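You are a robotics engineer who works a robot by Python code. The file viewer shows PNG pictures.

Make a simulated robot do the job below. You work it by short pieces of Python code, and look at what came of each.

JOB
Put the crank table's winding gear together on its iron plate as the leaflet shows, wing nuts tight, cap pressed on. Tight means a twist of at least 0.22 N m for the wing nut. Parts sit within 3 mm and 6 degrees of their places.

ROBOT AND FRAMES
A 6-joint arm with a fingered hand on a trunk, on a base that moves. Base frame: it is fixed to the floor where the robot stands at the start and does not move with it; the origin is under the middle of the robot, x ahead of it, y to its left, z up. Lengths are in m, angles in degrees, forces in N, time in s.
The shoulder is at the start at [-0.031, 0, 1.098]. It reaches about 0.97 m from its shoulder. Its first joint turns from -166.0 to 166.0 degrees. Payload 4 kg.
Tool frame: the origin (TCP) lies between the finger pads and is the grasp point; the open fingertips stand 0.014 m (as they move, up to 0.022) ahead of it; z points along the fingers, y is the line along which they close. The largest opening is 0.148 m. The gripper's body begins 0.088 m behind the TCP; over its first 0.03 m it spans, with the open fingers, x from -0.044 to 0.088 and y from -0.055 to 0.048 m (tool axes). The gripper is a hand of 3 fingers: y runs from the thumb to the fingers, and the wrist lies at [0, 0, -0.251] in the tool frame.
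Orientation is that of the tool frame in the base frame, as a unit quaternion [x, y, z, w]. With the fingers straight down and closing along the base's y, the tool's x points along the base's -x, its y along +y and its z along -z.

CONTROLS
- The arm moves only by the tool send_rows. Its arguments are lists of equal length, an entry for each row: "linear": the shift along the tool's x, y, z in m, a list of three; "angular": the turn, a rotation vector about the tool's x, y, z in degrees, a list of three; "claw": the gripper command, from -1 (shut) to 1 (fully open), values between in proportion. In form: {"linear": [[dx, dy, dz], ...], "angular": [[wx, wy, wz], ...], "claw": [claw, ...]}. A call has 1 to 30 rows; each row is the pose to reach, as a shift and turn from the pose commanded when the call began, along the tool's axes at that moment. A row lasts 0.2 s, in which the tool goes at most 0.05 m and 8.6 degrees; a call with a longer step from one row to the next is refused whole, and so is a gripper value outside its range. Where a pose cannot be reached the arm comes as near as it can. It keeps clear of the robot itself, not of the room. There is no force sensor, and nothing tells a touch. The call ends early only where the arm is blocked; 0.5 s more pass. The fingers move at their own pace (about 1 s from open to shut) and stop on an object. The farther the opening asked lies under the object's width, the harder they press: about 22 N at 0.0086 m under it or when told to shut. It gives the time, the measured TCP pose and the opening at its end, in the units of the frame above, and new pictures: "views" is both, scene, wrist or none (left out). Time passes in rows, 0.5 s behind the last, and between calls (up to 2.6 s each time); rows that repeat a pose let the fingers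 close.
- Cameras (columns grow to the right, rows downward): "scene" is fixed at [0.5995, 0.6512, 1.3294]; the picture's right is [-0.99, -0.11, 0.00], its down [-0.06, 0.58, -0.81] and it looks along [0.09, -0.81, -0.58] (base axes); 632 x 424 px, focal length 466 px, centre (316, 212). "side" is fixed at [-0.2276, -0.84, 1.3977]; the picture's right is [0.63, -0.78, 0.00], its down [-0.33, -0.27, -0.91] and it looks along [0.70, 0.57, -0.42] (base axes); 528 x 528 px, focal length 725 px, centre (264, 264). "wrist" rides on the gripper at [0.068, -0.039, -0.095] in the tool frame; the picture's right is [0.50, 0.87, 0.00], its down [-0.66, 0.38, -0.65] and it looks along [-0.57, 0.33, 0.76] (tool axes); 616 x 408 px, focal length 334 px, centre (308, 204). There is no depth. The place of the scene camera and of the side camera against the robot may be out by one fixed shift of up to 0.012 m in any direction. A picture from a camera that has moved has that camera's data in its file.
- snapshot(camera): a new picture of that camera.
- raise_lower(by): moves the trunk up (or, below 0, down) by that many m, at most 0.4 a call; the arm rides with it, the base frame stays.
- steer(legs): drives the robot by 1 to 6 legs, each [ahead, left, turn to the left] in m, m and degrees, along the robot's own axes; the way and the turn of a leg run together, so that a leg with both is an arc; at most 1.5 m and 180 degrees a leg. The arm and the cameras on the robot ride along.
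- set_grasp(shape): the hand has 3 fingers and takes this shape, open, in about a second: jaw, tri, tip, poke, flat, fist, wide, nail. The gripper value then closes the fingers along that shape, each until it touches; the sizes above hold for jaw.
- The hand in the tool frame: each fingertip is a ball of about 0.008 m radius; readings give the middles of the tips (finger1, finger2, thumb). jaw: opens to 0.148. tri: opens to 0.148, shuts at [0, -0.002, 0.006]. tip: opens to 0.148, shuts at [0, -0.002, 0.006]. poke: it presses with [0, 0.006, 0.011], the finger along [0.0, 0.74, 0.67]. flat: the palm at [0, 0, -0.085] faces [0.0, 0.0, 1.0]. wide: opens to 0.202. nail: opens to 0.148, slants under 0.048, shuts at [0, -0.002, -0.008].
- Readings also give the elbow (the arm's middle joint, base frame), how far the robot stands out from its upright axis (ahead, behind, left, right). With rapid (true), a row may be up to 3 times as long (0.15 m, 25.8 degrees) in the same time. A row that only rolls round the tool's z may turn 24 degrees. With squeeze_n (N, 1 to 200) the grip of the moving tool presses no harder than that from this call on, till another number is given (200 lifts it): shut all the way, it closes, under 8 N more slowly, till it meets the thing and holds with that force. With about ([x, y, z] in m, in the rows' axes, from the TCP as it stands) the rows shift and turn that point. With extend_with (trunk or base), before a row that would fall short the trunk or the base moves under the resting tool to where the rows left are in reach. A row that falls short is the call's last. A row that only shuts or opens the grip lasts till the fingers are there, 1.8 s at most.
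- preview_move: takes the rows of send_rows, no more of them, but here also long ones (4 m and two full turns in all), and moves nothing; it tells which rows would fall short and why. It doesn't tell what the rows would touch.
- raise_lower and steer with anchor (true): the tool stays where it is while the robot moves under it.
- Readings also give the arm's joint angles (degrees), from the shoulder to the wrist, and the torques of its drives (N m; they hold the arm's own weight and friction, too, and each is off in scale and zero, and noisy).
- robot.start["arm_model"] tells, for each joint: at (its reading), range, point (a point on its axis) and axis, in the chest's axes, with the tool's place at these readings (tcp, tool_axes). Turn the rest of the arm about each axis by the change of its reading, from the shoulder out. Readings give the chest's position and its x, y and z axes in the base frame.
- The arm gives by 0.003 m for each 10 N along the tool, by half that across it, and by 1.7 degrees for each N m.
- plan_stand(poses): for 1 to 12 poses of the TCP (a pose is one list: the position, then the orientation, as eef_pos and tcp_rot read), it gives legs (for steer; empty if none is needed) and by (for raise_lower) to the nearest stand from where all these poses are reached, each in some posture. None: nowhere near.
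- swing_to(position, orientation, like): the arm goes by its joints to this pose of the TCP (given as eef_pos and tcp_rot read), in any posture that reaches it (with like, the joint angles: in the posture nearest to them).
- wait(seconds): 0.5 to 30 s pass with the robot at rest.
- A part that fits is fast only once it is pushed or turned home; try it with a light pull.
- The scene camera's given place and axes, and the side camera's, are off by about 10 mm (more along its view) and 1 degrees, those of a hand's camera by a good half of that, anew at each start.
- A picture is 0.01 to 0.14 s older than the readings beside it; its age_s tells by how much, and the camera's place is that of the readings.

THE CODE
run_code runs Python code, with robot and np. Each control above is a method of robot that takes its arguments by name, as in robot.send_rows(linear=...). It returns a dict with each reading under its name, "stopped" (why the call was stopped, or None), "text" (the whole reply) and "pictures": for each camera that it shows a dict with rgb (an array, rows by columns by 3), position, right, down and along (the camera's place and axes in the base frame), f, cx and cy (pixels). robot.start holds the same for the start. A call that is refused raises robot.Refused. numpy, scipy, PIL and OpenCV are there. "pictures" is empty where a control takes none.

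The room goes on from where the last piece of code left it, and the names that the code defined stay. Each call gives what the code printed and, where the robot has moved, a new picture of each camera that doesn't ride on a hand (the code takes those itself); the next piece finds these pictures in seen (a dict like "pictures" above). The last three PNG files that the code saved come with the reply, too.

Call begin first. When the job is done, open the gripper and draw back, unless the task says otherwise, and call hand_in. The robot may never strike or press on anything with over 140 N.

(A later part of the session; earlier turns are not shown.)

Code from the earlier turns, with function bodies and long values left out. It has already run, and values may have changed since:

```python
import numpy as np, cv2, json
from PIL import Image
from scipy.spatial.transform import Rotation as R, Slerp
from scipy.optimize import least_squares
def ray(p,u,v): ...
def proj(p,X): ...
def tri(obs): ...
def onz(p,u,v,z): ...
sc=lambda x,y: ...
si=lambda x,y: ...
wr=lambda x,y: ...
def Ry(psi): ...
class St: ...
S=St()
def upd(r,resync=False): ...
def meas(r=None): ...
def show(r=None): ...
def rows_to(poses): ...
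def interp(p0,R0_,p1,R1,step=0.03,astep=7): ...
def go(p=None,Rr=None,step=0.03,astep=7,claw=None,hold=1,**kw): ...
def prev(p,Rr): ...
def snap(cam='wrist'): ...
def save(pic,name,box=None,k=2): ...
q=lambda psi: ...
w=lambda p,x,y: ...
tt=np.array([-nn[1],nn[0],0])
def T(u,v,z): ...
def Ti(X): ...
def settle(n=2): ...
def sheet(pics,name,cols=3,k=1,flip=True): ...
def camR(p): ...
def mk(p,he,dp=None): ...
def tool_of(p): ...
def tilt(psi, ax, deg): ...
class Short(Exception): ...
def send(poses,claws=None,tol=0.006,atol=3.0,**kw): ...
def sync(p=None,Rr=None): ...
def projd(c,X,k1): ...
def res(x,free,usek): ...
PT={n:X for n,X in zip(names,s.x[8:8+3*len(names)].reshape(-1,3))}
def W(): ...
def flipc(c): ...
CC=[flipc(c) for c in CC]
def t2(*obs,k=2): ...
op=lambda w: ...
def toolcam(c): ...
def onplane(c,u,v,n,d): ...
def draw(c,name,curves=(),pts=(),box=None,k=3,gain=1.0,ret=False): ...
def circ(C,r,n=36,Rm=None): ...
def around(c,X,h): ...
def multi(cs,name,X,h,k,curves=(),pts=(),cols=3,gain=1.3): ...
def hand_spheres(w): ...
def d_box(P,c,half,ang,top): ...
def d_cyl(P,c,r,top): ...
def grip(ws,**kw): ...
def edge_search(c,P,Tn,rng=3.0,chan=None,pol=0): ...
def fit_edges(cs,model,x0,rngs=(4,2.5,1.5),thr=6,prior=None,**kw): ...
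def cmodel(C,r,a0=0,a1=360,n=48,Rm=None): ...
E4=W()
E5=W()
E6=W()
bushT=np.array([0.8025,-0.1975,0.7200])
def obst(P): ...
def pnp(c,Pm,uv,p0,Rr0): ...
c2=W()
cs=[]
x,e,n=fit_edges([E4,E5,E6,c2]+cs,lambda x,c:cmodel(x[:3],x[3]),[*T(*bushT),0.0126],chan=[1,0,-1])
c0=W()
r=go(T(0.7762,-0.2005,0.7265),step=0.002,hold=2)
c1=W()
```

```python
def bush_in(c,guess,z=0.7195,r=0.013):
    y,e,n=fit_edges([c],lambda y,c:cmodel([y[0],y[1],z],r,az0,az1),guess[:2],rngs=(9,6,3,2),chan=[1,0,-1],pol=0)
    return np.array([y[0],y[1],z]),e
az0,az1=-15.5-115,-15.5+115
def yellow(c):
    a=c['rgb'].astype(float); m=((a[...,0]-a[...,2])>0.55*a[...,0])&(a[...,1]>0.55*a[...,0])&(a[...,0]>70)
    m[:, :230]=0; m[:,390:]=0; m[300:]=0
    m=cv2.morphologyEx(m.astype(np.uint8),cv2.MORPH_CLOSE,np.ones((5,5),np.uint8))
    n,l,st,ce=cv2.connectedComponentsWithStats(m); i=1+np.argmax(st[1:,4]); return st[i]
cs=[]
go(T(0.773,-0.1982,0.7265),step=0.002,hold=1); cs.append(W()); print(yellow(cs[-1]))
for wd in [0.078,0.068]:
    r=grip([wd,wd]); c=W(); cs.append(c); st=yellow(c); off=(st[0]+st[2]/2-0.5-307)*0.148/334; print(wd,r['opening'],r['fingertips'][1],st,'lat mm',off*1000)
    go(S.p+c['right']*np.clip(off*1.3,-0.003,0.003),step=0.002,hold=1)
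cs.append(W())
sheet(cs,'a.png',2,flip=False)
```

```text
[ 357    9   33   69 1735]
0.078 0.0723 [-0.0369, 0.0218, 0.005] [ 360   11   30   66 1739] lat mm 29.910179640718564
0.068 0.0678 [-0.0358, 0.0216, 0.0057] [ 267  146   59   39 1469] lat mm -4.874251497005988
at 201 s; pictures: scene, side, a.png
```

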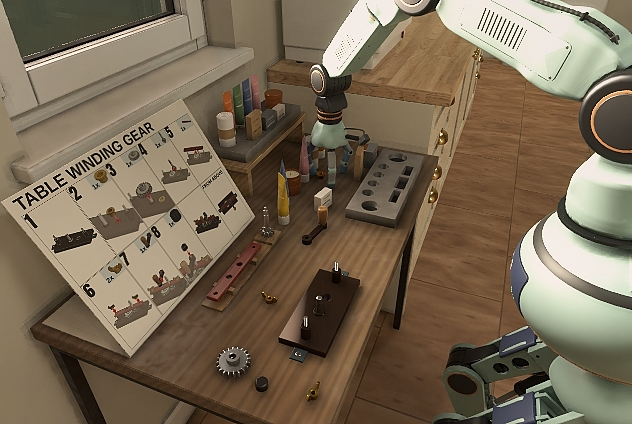

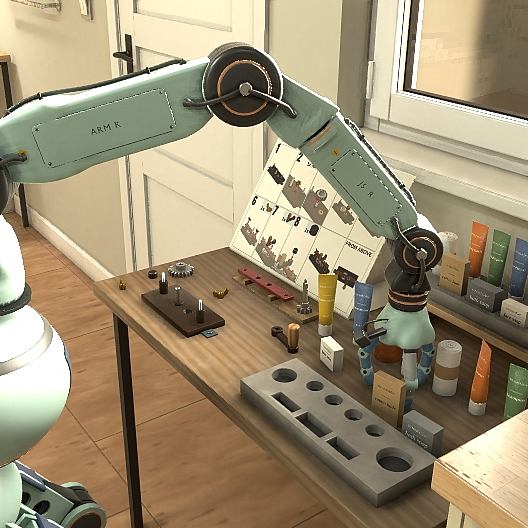

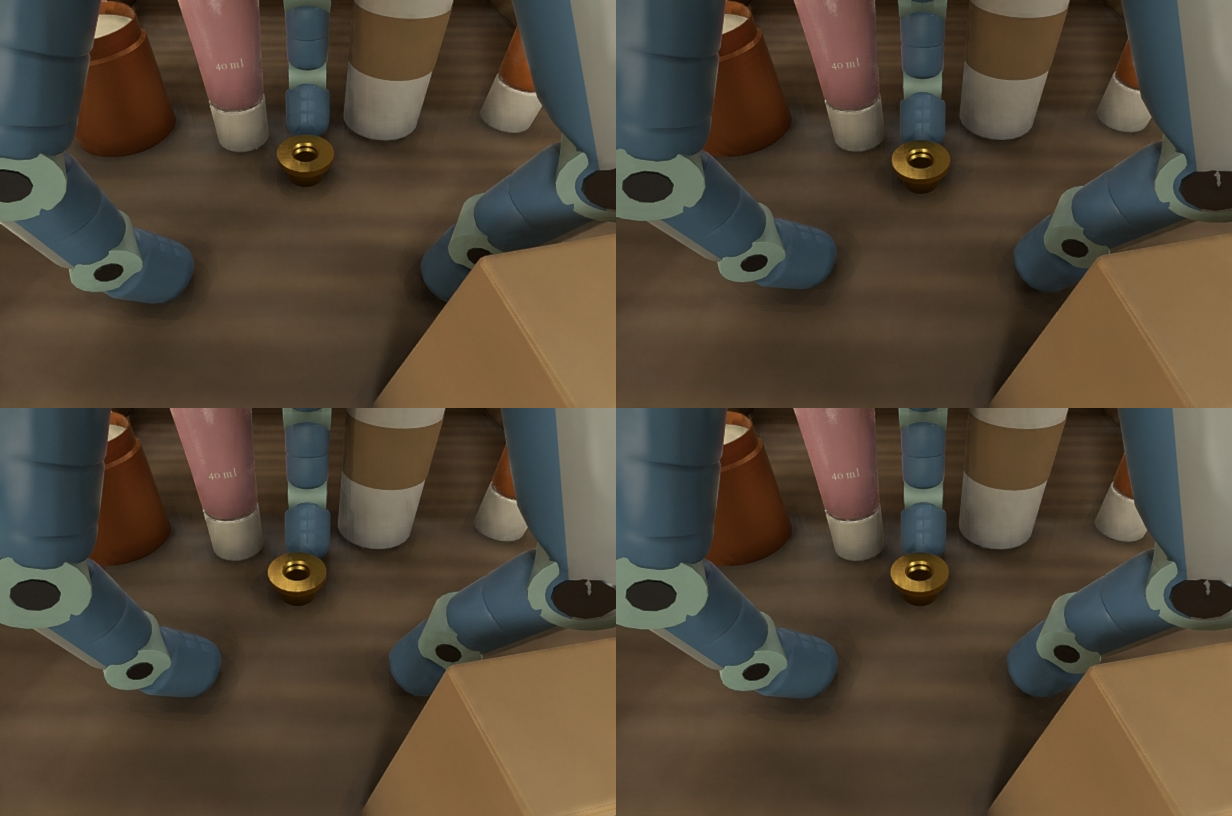

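```python
def yellow(c):
    a=c['rgb'].astype(float); m=((a[...,0]-a[...,2])>0.62*a[...,0])&(a[...,1]>0.55*a[...,0])&(a[...,0]>60)
    m[:, :230]=0; m[:,385:]=0; m[270:]=0; m[:125]=0
    m=cv2.morphologyEx(m.astype(np.uint8),cv2.MORPH_CLOSE,np.ones((5,5),np.uint8))
    n,l,st,ce=cv2.connectedComponentsWithStats(m); i=1+np.argmax(st[1:,4]); return st[i]
cs=[]
go(S.p+tt*0.002,step=0.002,hold=1)
for wd in [0.059,0.051,0.043,0.036]:
    r=grip([wd,wd]); c=W(); cs.append(c); st=yellow(c); off=(st[0]+st[2]/2-0.5-307)*0.14/334; print(wd,r['opening'],r['fingertips'][1],st,'lat mm',off*1000)
    if abs(off)>0.006: break
    if abs(off)>0.0006: go(S.p+c['right']*np.clip(off*1.2,-0.003,0.003),step=0.002,hold=1)
sheet(cs,'a.png',2,flip=False); print(Ti(S.p))
```

```text
0.059 0.058 [-0.0322, 0.0192, 0.006] [ 279  160   63   43 1922] lat mm 1.25748502994012
0.051 0.0485 [-0.0277, 0.0164, 0.0059] [ 274  163   63   44 1965] lat mm -0.8383233532934132
0.043 0.0437 [-0.024, 0.0133, 0.0056] [ 275  170   65   45 2067] lat mm 0.0
0.036 0.0359 [-0.0223, 0.0128, 0.0062] [ 274  175   66   47 2144] lat mm -0.2095808383233533
[ 0.773  -0.1967  0.7265]
at 207 s; pictures: scene, side, a.png
```

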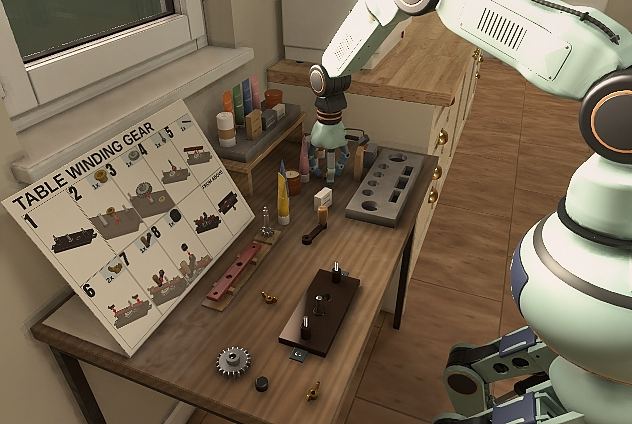

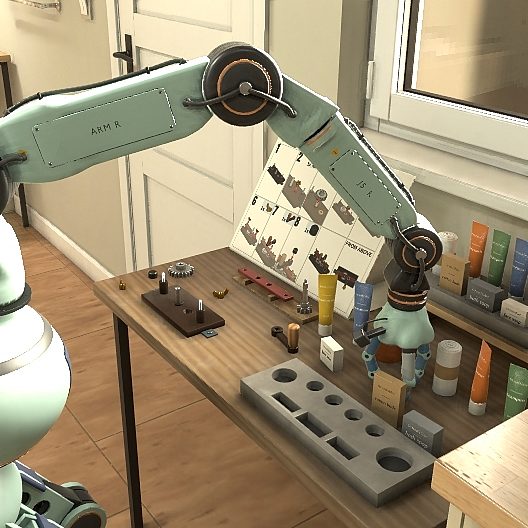

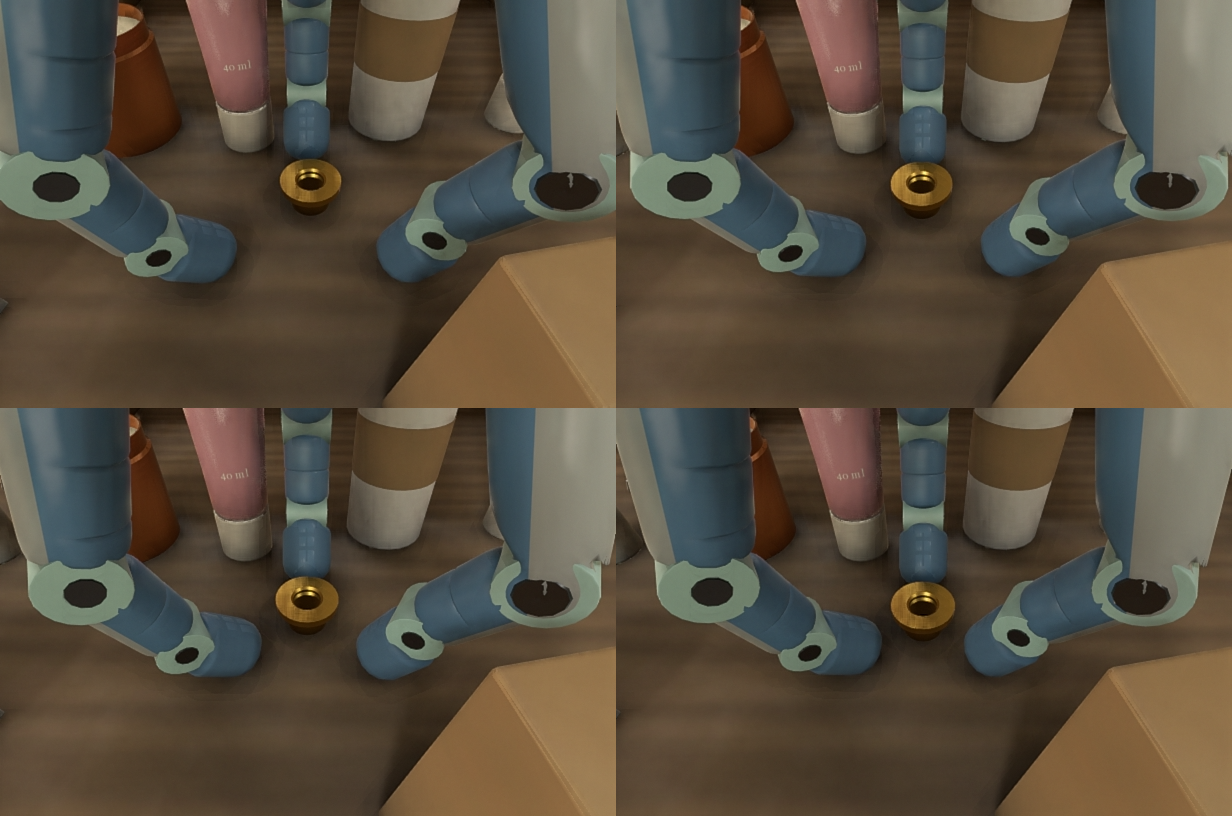

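```python
r=go(S.p+[0,0,-0.0015],hold=2); print(r['opening'],r['fingertips'],Ti(W()['tp'])); c0=W()
r=grip([0.031,0.026,0.02,0.012,0,0,0],squeeze_n=7); print(r['opening'],r['fingertips']); c1=W()
r=go(S.p+[0,0,0.012],step=0.004,hold=2); print(r['opening'],r['fingertips']); c2=W()
ims=[draw(c,None,box=(190,100,430,290),k=3,ret=True) for c in (c0,c1,c2)]
Image.fromarray(np.vstack([np.hstack(ims[:2]),np.hstack([ims[2],ims[2]*0])])).save('a.png')
```

```text
0.0364 [[0.0212, 0.0136, 0.0057], [-0.0223, 0.0128, 0.0062], [0.0, -0.0261, 0.0055]] [ 0.7743 -0.1959  0.7262]
0.0259 [[0.0155, 0.0096, 0.0037], [-0.0139, 0.0077, 0.0043], [0.0007, -0.0181, 0.0041]]
0.0257 [[0.0155, 0.0096, 0.0037], [-0.0153, 0.0082, 0.005], [0.0007, -0.0181, 0.0041]]
at 212 s; pictures: scene, side, a.png
```

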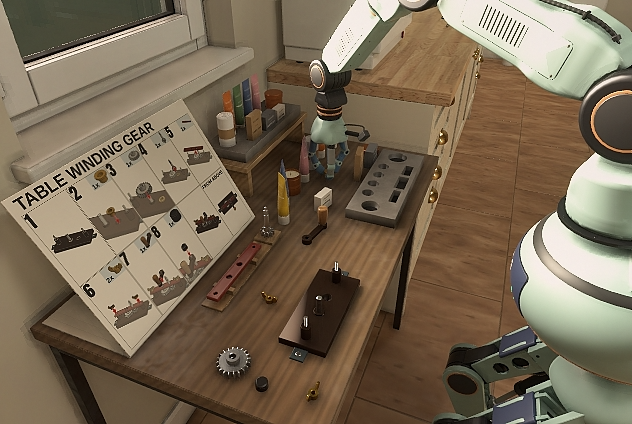

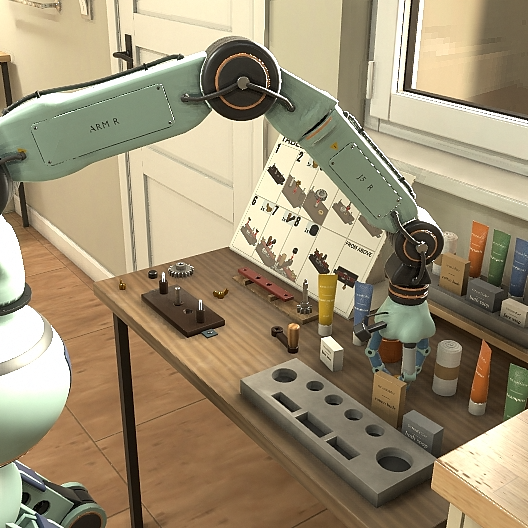

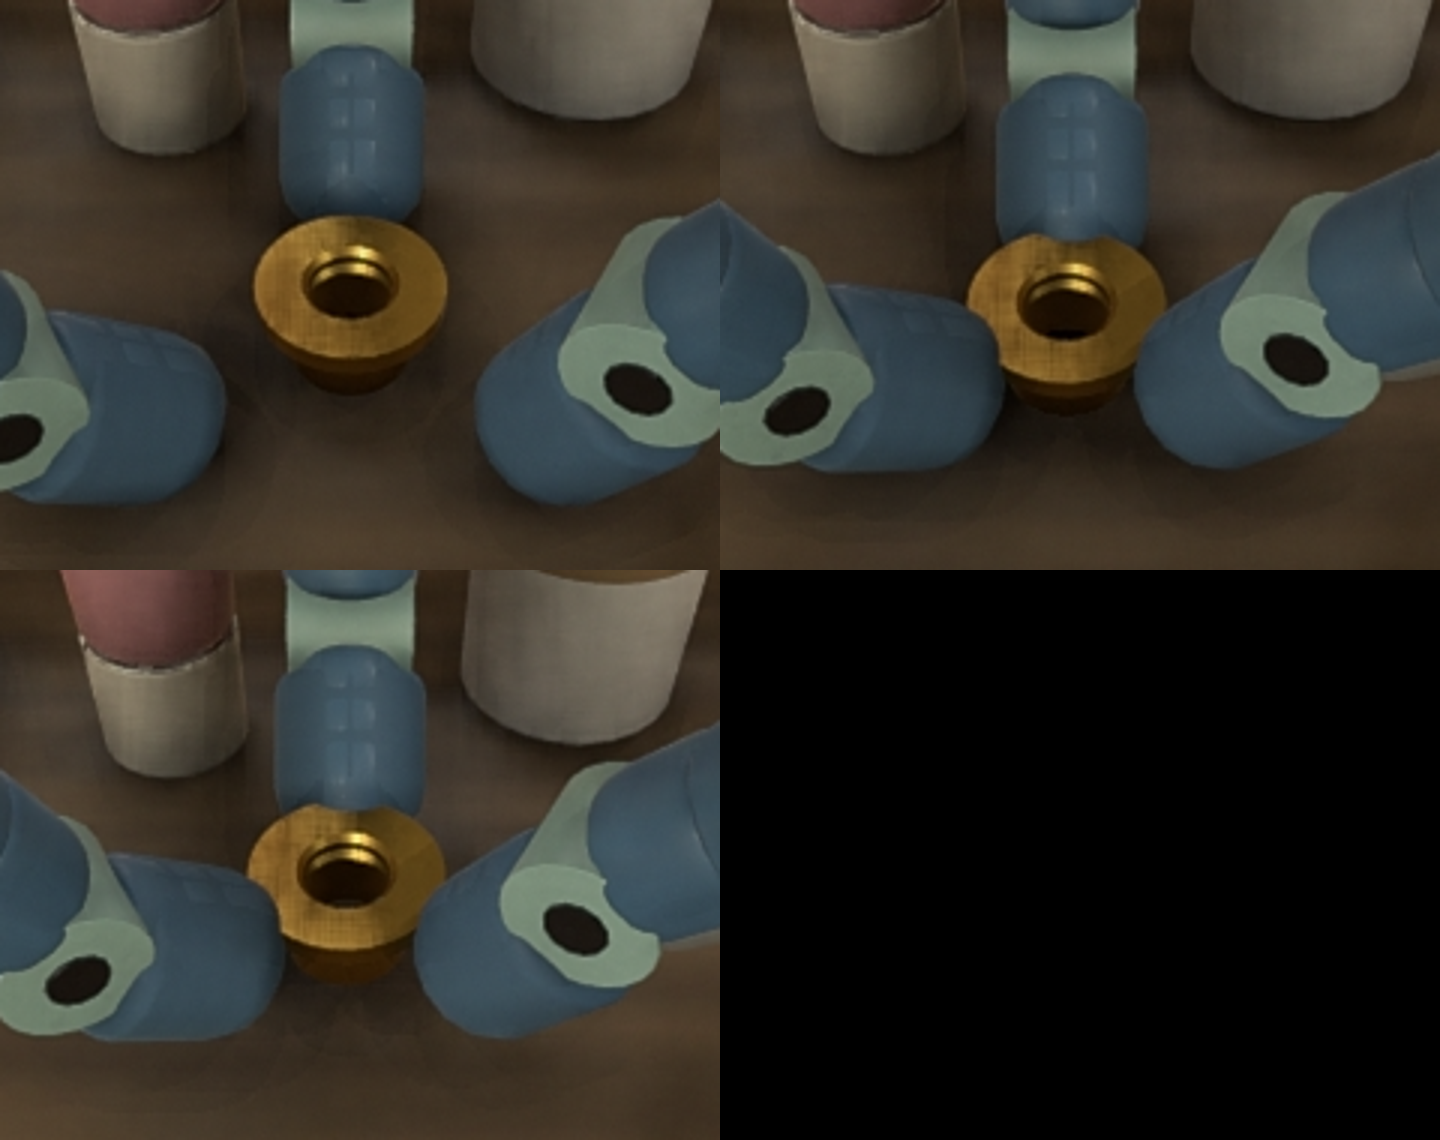

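```python
go(T(0.770,-0.1975,0.76),step=0.006); go(T(0.768,-0.1975,0.89),step=0.015); 
go(T(0.66,-0.05,0.89),-45.5); go(T(0.6183,0.2153,0.86)); r=go(T(0.6183,0.2153,0.80),step=0.015,hold=3); show(); print(r['fingertips'])
c1=W(); draw(c1,'a.png',[circ(PT['hole'],0.008),circ(PT['post'],0.005)],k=2,gain=1.3)
multi([CC[i] for i in (1,4,7,11,12,14,16,18,20)],'b.png',PT['hole'],30,7,[circ(PT['hole'],0.0095)],gain=1.8)
```

```text
t 221.1 pos [0.6544 0.0436 0.8004] err mm [1.1 1.4 0.4] rot err [ 0.11 -0.04  0.07] open 0.0254 stopped None
  q [-17.6, 30.1, 0.0, 123.3, -8.1, 18.3, -34.9] tau [-1.1, -16.71, 1.64, -1.71, -0.12, -0.12, 0.16]
[[0.0155, 0.0096, 0.0037], [-0.0142, 0.0085, 0.0051], [0.0007, -0.0181, 0.0041]]
at 221 s; pictures: scene, side, a.png, b.png
```

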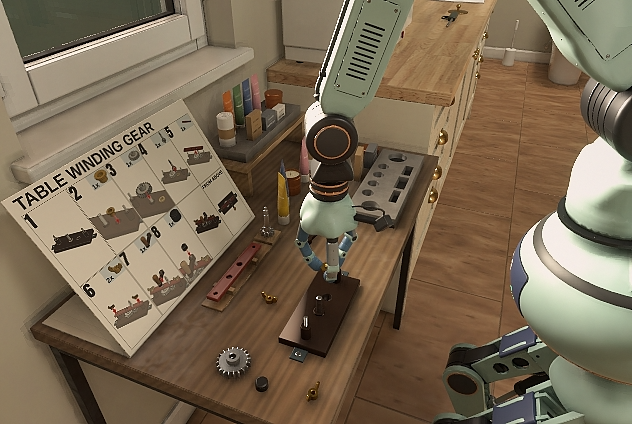

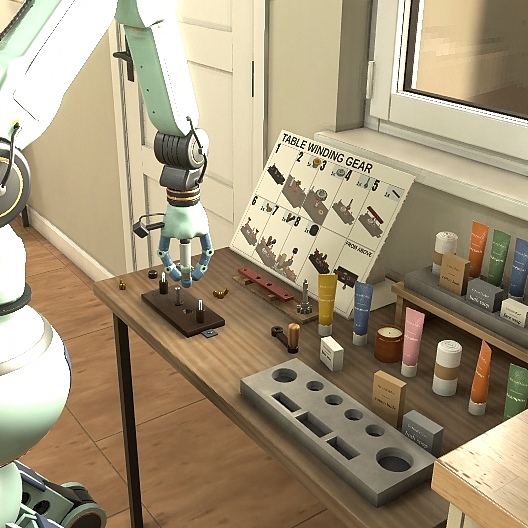

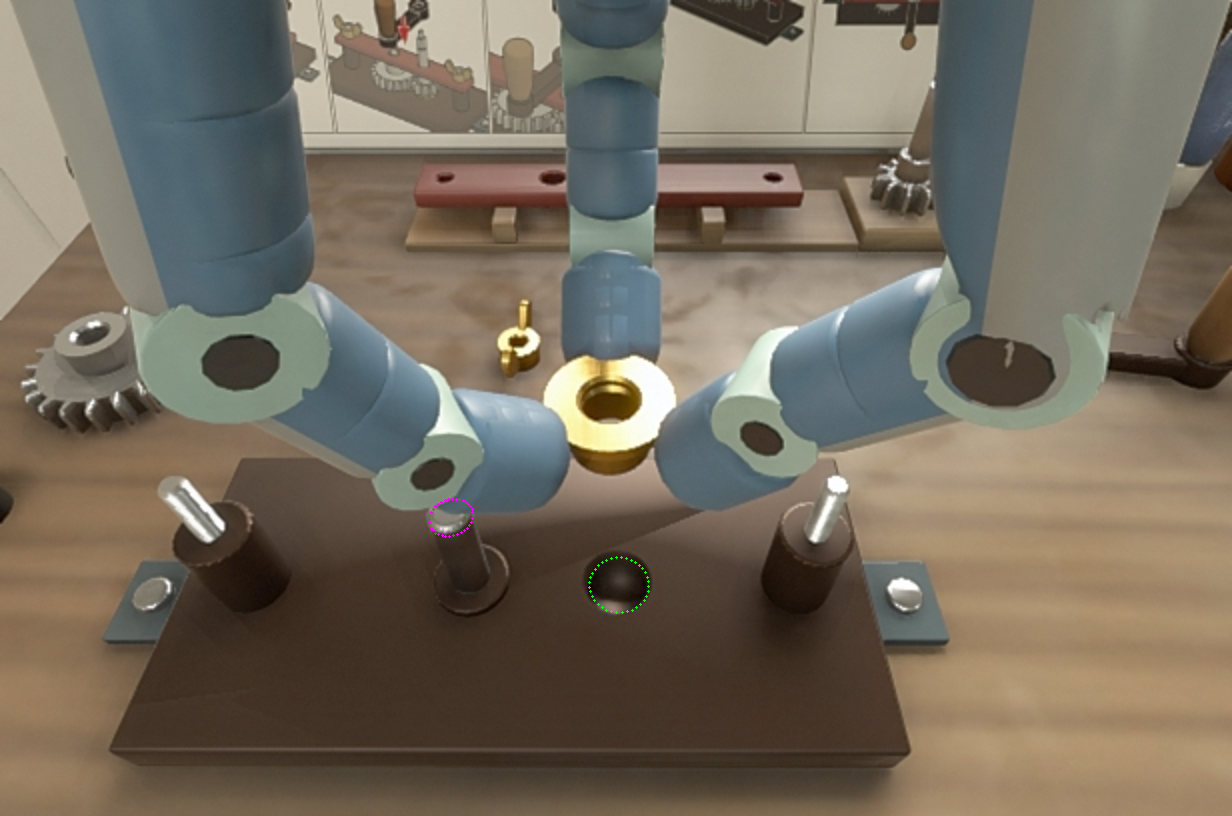

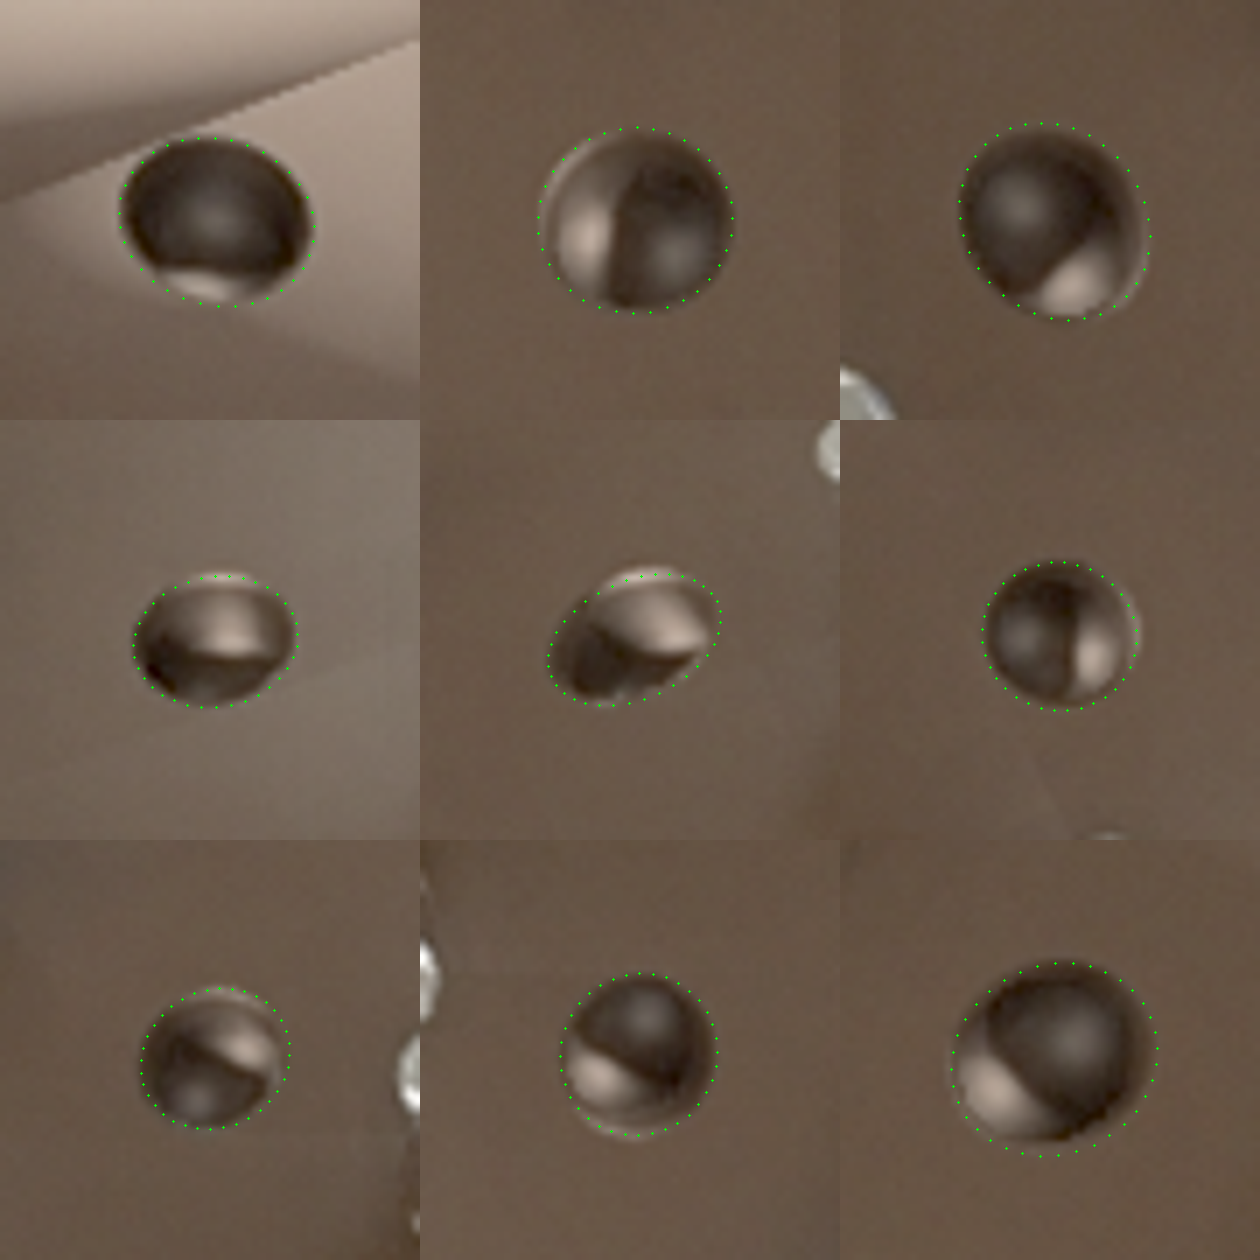

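```python
def seg(A,B,n):
    A=np.asarray(A);B=np.asarray(B);t=np.linspace(0.04,0.96,n)[:,None]; d=(B-A)/np.linalg.norm(B-A)
    return A+(B-A)*t,np.tile(d,(n,1))
def cat(*ms): return np.vstack([m[0] for m in ms]),np.vstack([m[1] for m in ms])
def cyl_sil(c,C,r,z0,z1,n=6):
    d=np.asarray(C)[:2]-c['position'][:2]; D=np.linalg.norm(d); d=d/D; pp=np.array([-d[1],d[0]]); s_=min(r/D,0.99); k=np.sqrt(1-s_*s_)
    return cat(*[seg([*(np.asarray(C)[:2]+r*(sg*k*pp-s_*d)),z0],[*(np.asarray(C)[:2]+r*(sg*k*pp-s_*d)),z1],n) for sg in (1,-1)])
def far_arc(c,C,r,half=80,n=14,near=False):
    d=np.asarray(C)[:2]-c['position'][:2]; a=np.degrees(np.arctan2(d[1],d[0]))+(180 if near else 0)
    return cmodel(C,r,a-half,a+half+2*half/(n-1),n)
use=[CC[i] for i in (1,2,3,4,6,7,8,9,10,11,12,15,17,21)]
for nm,v0 in [('L',0.3118),('R',0.168)]:
    m=lambda x,c:cat(cyl_sil(c,x[:2],x[2],0.726,0.742),)
    x,e,n=fit_edges(use,m,[*T(0.6183,v0,0)[:2],0.009],thr=4); print(nm,'pillar',Ti(np.array([x[0],x[1],0])),x[2],e,n)
    m=lambda y,c:cat(cyl_sil(c,y[:2],y[2],0.752,0.763))
    y,e,n=fit_edges(use,m,[x[0],x[1],0.003],rngs=(2.5,2,1.5)); print(nm,'stud',Ti(np.array([y[0],y[1],0])),y[2],e,n)
    PT['stud'+nm]=np.array([y[0],y[1],0.768])
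m=lambda x,c:cyl_sil(c,x[:2],x[2],0.73,0.752)
x,e,n=fit_edges(use,m,[*PT['post'][:2],0.005],thr=4); print('post',Ti(np.array([x[0],x[1],0])),x[2],e,n)
x,e,n=fit_edges(use,lambda x,c:cmodel(x[:3],x[3]),[*PT['hole'],0.0093],thr=4,rngs=(2,1.5)); print('hole',Ti(x[:3]),x[3],e,n)
sL=PT['studL']
multi([CC[i] for i in (1,2,8,9,15,21)],'a.png',sL-[0,0,0.02],45,5,[circ(sL,0.003,12),circ([sL[0],sL[1],0.748],0.009),circ([sL[0],sL[1],0.7213],0.009)],gain=1.6)
tc=toolcam(c1)
def ring(x,c,r): return cmodel(x[:3],r,n=60,Rm=R.from_rotvec([x[3],x[4],0]))
def notblue(c,uv):
    a=cv2.GaussianBlur(c['rgb'],(0,0),1.0).astype(int); m=((a[...,2]-a[...,0]>8)|((a[...,1]-a[...,0]>6))).astype(np.uint8); m=cv2.dilate(m,np.ones((5,5),np.uint8))
    return m[np.clip(uv[:,1].round().astype(int),0,407),np.clip(uv[:,0].round().astype(int),0,615)]==0
draw(tc,'b.png',[circ([0,0,0.006],0.013),circ([0,0,0.018],0.008)],box=(250,150,370,260),k=9)
```

```text
L pillar [0.6182 0.3125 0.    ] 0.008750330364211618 0.43660250248828 140
L stud [0.6182 0.3123 0.    ] 0.003103393283243521 0.3752221229076677 138
R pillar [0.6184 0.1675 0.    ] 0.00871309641159006 0.28135208189492644 116
R stud [0.6186 0.1675 0.    ] 0.00288746581022574 0.4131568291290748 108
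post [0.6184 0.2542 0.    ] 0.0047595056712318555 0.34715569773967103 132
hole [0.6184 0.2154 0.7223] 0.009005017152306227 0.4186600479152038 499
at 221 s; pictures: a.png, b.png
```

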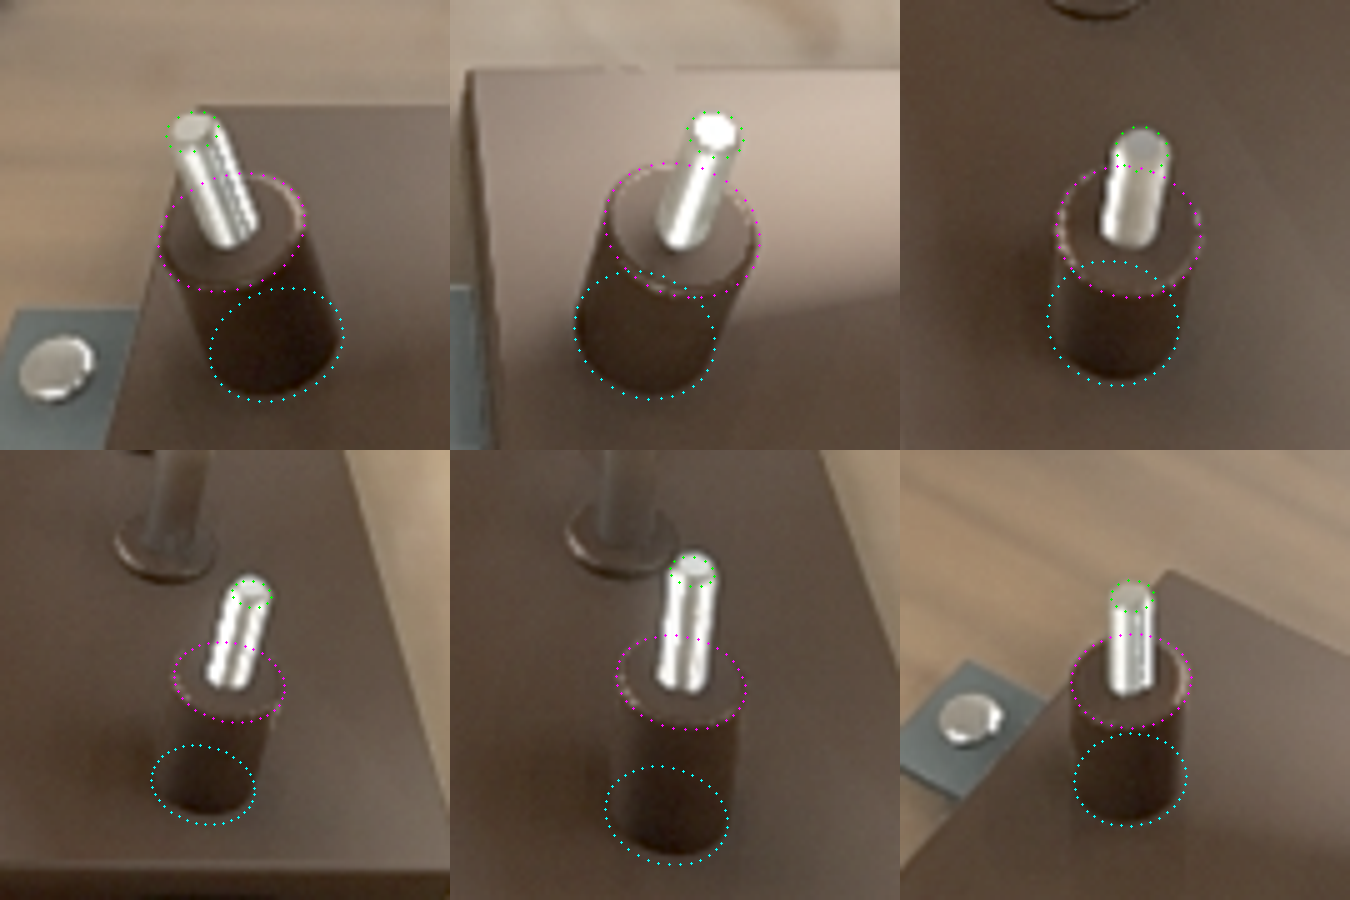

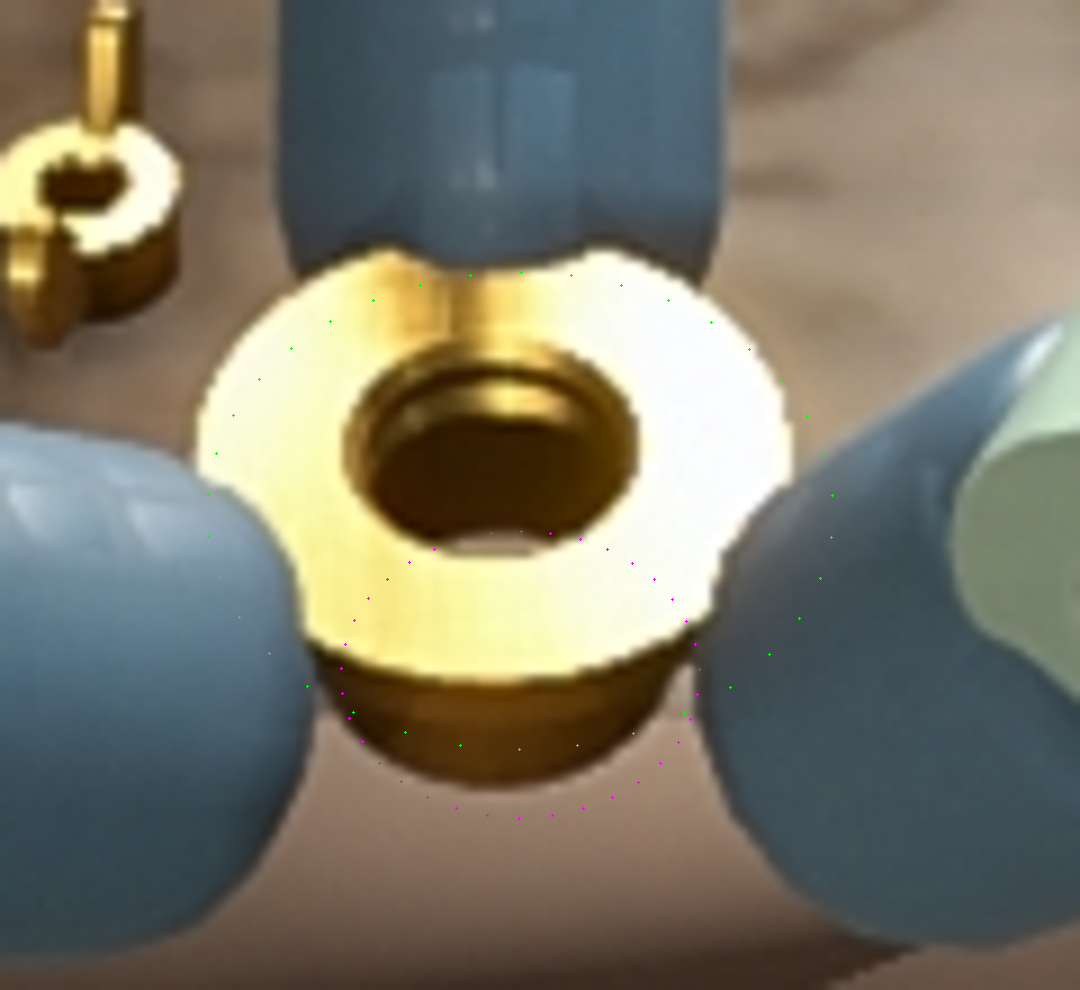

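```python
PT['studL']=T(0.6183,0.3124,0.768);PT['studR']=T(0.6185,0.1675,0.768);PT['post']=T(0.6184,0.2542,0.756);PT['hole']=T(0.6184,0.2154,0.7218)
def zp(pts,box,k): return (np.array(pts,float)+0.5)/k-0.5+np.array(box[:2])
def dist_circle(c,uv,C,r,Rm=None):
    P=proj(c,circ(C,r,360,Rm)); d=np.linalg.norm(uv[:,None]-P[None],axis=-1); j=d.argmin(1)
    t=P[(j+1)%360]-P[j-1]; t/=np.linalg.norm(t,axis=1)[:,None]
    return (uv-P[j])[:,0]*t[:,1]-(uv-P[j])[:,1]*t[:,0]
bx=(250,150)
rim=zp([(197,440),(215,372),(260,312),(330,263),(380,247),(610,250),(690,288),(760,358),(790,440),(310,637),(400,672),(500,682),(600,668),(690,630)],bx,9)
inn=zp([(343,447),(637,440),(495,337),(495,553),(385,370),(600,370),(390,522),(600,512)],bx,9)
bot=zp([(495,787),(400,762),(600,760),(340,700),(660,695)],bx,9)
for rf in [0.0117,0.012,0.0123]:
    def f(x):
        Rm=R.from_rotvec([x[3],x[4],0]); return np.concatenate([dist_circle(tc,rim,x[:3],rf,Rm),dist_circle(tc,inn,x[:3],x[5],Rm),dist_circle(tc,bot,x[:3]+Rm.apply([0,0,x[6]]),x[7],Rm),[(x[7]-0.0075)/0.002]])
    s=least_squares(f,[0,0,0.002,0,0,0.006,0.013,0.0075],x_scale=1e-3); x=s.x
    print(rf,x[:3]*1000,np.degrees(x[3:5]),x[5:]*1000,np.abs(s.fun).max(),'bottom',(x[:3]+R.from_rotvec([x[3],x[4],0]).apply([0,0,x[6]]))*1000)
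```

```text
0.0117 [ 3.2452 -0.6363 -0.8478] [-0.1123 -0.774 ] [ 5.6741 13.2783  7.2766] 0.5530931160654032 bottom [ 3.0658 -0.6103 12.4293]
0.012 [1.5377 0.3929 1.405 ] [-0.1048 -0.7631] [ 5.8193 13.6324  7.4528] 0.5523785703281718 bottom [ 1.3561  0.4178 15.0361]
0.0123 [-0.1674  1.4202  3.6545] [-0.0982 -0.7473] [ 5.9645 13.983   7.6291] 0.5501854810463261 bottom [-0.3498  1.4442 17.6364]
at 221 s; pictures: none, as the robot has not moved
```

```python
def shifted(c,d):
    o=dict(c); dR=R.from_rotvec(d[3:]); o['position']=c['position']+d[:3]
    for k in ('right','down','along'): o[k]=dR.apply(c[k])
    o['tp']=o['position']+dR.apply(c['tp']-c['position']); o['tR']=dR*c['tR']
    return o
def rect(g,c,n=24):
    u0,u1,v0,v1,z,sk=g
    Q=[T(u0,v0,z),T(u1,v0,z),T(u1,v1,z),T(u0,v1,z)]
    C=np.mean(Q,0); Q=[C+R.from_rotvec([0,0,sk]).apply(p-C) for p in Q]
    out=[]
    for i in range(4):
        A,B=Q[i],Q[(i+1)%4]; out.append(seg(A,B,n if i%2 else n//2))
    return cat(*out)
g,e,n=fit_edges(CC,rect,[0.5768,0.6591,0.1485,0.3311,0.721,0],rngs=(2,1.5,1.2),thr=4); print(g,e,n); PLATE=g
FEAT={'hole':True,'pillars':True,'post':True,'studs':True}
def plate_model(c):
    ms=[rect(PLATE,c)]
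    if FEAT['hole']: ms.append(cmodel(T(0.6184,0.2154,0.7223),0.0090,n=24))
    if FEAT['pillars']: ms+= [cyl_sil(c,PT[k],0.00873,0.726,0.742,5) for k in ('studL','studR')]
    if FEAT['studs']: ms+= [cyl_sil(c,PT[k],0.003,0.756,0.765,4) for k in ('studL','studR')]
    if FEAT['post']: ms.append(cyl_sil(c,PT['post'],0.00476,0.73,0.752))
    return cat(*ms)
def loc(c,verbose=True):
    P,Tn=plate_model(c); ok=notblue(c,proj(c,P)); P=P[ok];Tn=Tn[ok]
    d=np.zeros(6); edge_search(c,P,Tn)
    for rng in (4.5,2.5,1.5):
        uv,n,st=edge_search(shifted(c,d),P,Tn,rng); k=st>4
        f=lambda d:np.concatenate([((proj(shifted(c,d),P)-uv)*n).sum(1)[k],d/np.array([0.0006,0.0006,0.0004,0.001,0.001,0.0015])*0.9])
        s=least_squares(f,d,loss='cauchy',f_scale=0.5,x_scale=1e-3); d=s.x
    o=shifted(c,d)
    if verbose: print(' loc d',np.round(Ti(o['tp']-c['tp'])*1000,2),np.round(np.degrees(d[3:]),2),'med',round(np.median(abs(s.fun)),2),k.sum(),' true-cmd',np.round(Ti(o['tp']-c['cp'])*1000,2))
    return o
def align(held,target,z,tol=0.0003,it=4):
    """bring held (tool pt) over target xy with TCP height z"""
    for i in range(it):
        c=loc(W()); p=c['tp']+c['tR'].apply(held); e=np.asarray(target)-p; e[2]=0
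        print('  err',np.round(Ti(e)*1000,2),'held z',round(p[2],4))
        if np.linalg.norm(e)<tol: break
        go(S.p+e,step=0.003,hold=2)
    return c
heldB=np.array([0.0005,0.00097,0.0165])
c=loc(c1)
e=PT['hole']-(c['tp']+c['tR'].apply(heldB)); e[2]=0
go(S.p+e+[0,0,-0.02],step=0.01); go(S.p+[0,0,-0.02],step=0.008,hold=2); c0=W()
go([S.p[0],S.p[1],0.7435],step=0.004,hold=2); show()
c=align(heldB,PT['hole'],0)
draw(c,'a.png',[plate_model(c)[0]],k=2,gain=1.3); save(c0,'b.png')
```

```text
[0.5765 0.6592 0.1481 0.332  0.7219 0.0018] 0.33710312408513887 1156
 loc d [-0.3  -0.55 -0.63] [0.   0.01 0.01] med 0.23 112  true-cmd [-0.29  0.18 -0.36]
t 224.8 pos [0.6553 0.041  0.7422] err mm [ 1.9  0.  -1.3] rot err [ 0.06 -0.15  0.07] open 0.0254 stopped None
  q [-17.1, 38.8, 0.0, 120.8, -11.9, 12.0, -31.5] tau [-1.42, -17.95, 1.66, -0.68, -0.19, -0.18, 0.3]
 loc d [ 0.46 -0.75 -0.73] [-0.    0.02 -0.01] med 0.27 68  true-cmd [ 1.93  0.79 -1.59]
  err [-2.23 -0.6   0.  ] held z 0.7254
 loc d [-0.45 -0.23 -1.02] [-0.01  0.02  0.1 ] med 0.28 66  true-cmd [ 1.2   0.1  -1.48]
  err [0.73 0.65 0.  ] held z 0.7255
 loc d [-0.45 -0.2  -0.98] [-0.02  0.02  0.05] med 0.41 67  true-cmd [ 0.55 -0.4  -1.43]
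  err [0.65 0.5  0.  ] held z 0.7256
 loc d [ 0.66 -0.07 -2.27] [-0.    0.01 -0.01] med 0.28 68  true-cmd [ 0.56  0.42 -1.58]
  err [ 0.   -0.78  0.  ] held z 0.7254
at 228 s; pictures: scene, side, a.png, b.png
```

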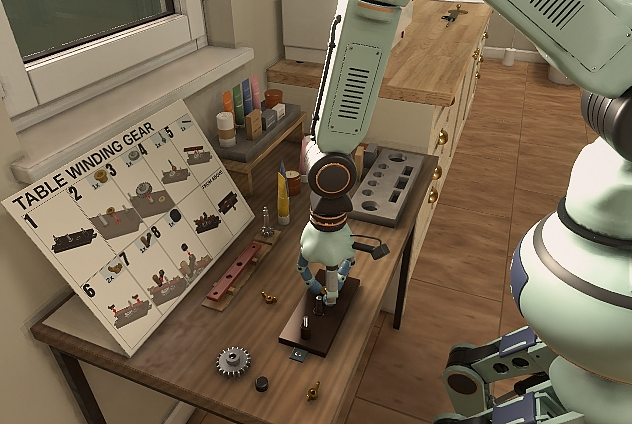

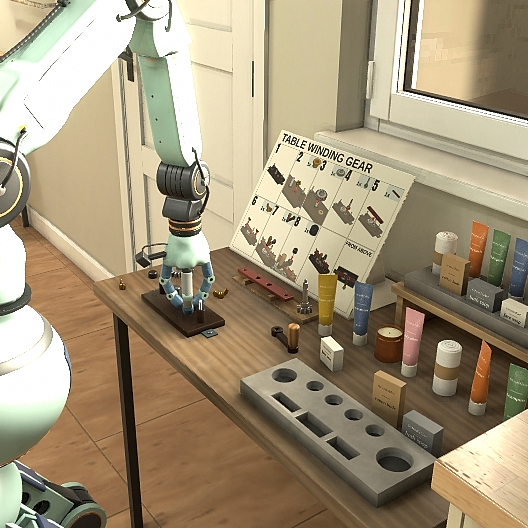

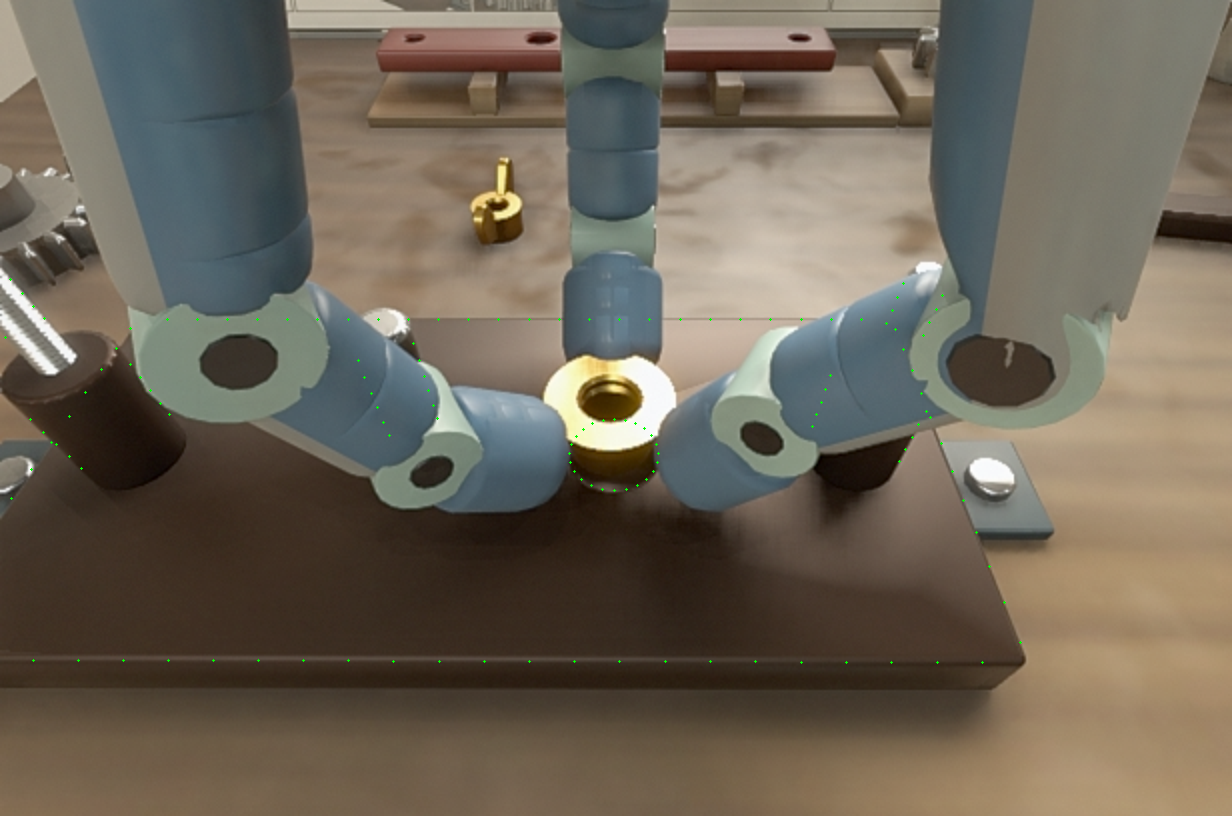

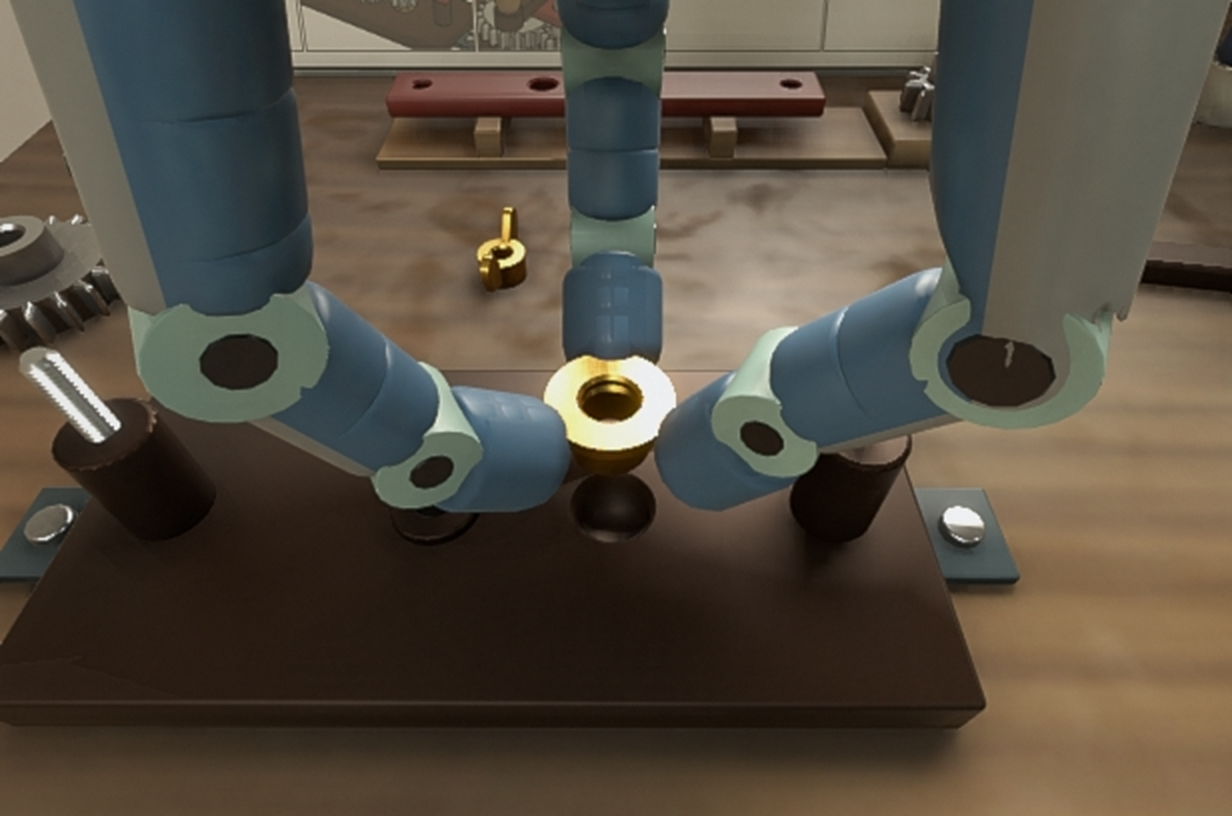

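```python
def crops(cs,name,box=(230,130,390,270),k=4.5,cols=2,gain=1.3,curves=None):
    ims=[draw(c,None,curves(c) if curves else (),box=box,k=k,gain=gain,ret=True) for c in cs]
    while len(ims)%cols: ims.append(np.zeros_like(ims[0]))
    Image.fromarray(np.vstack([np.hstack(ims[i:i+cols]) for i in range(0,len(ims),cols)])).save(name)
cs=[]
for z in [0.7415,0.7395,0.738,0.7365]:
    r=go([S.p[0],S.p[1],z],hold=1); c=loc(W()); cs.append(c); print(Ti(c['tp']+c['tR'].apply(heldB)),r['opening'],r['joint torques'][1])
crops(cs,'a.png')
```

```text
loc d [ 0.1   0.   -2.53] [-0.01  0.01  0.11] med 0.25 63  true-cmd [ 0.78  0.32 -1.34]
[0.6186 0.2153 0.7237] 0.0254 -17.06
 loc d [-0.13 -0.02 -1.38] [-0.01  0.01  0.03] med 0.23 55  true-cmd [ 0.7   0.24 -1.32]
[0.6185 0.2152 0.7217] 0.0254 -17.31
 loc d [-0.19  0.27 -2.26] [-0.01  0.59  0.03] med 0.22 64  true-cmd [ 0.81  0.49 -1.28]
[0.6185 0.2154 0.7202] 0.0254 -17.26
 loc d [-0.18  0.15 -1.99] [-0.    0.02  0.05] med 0.26 62  true-cmd [0.91 0.37 0.26]
[0.6188 0.2154 0.7203] 0.0254 -16.27
at 230 s; pictures: scene, side, a.png
```

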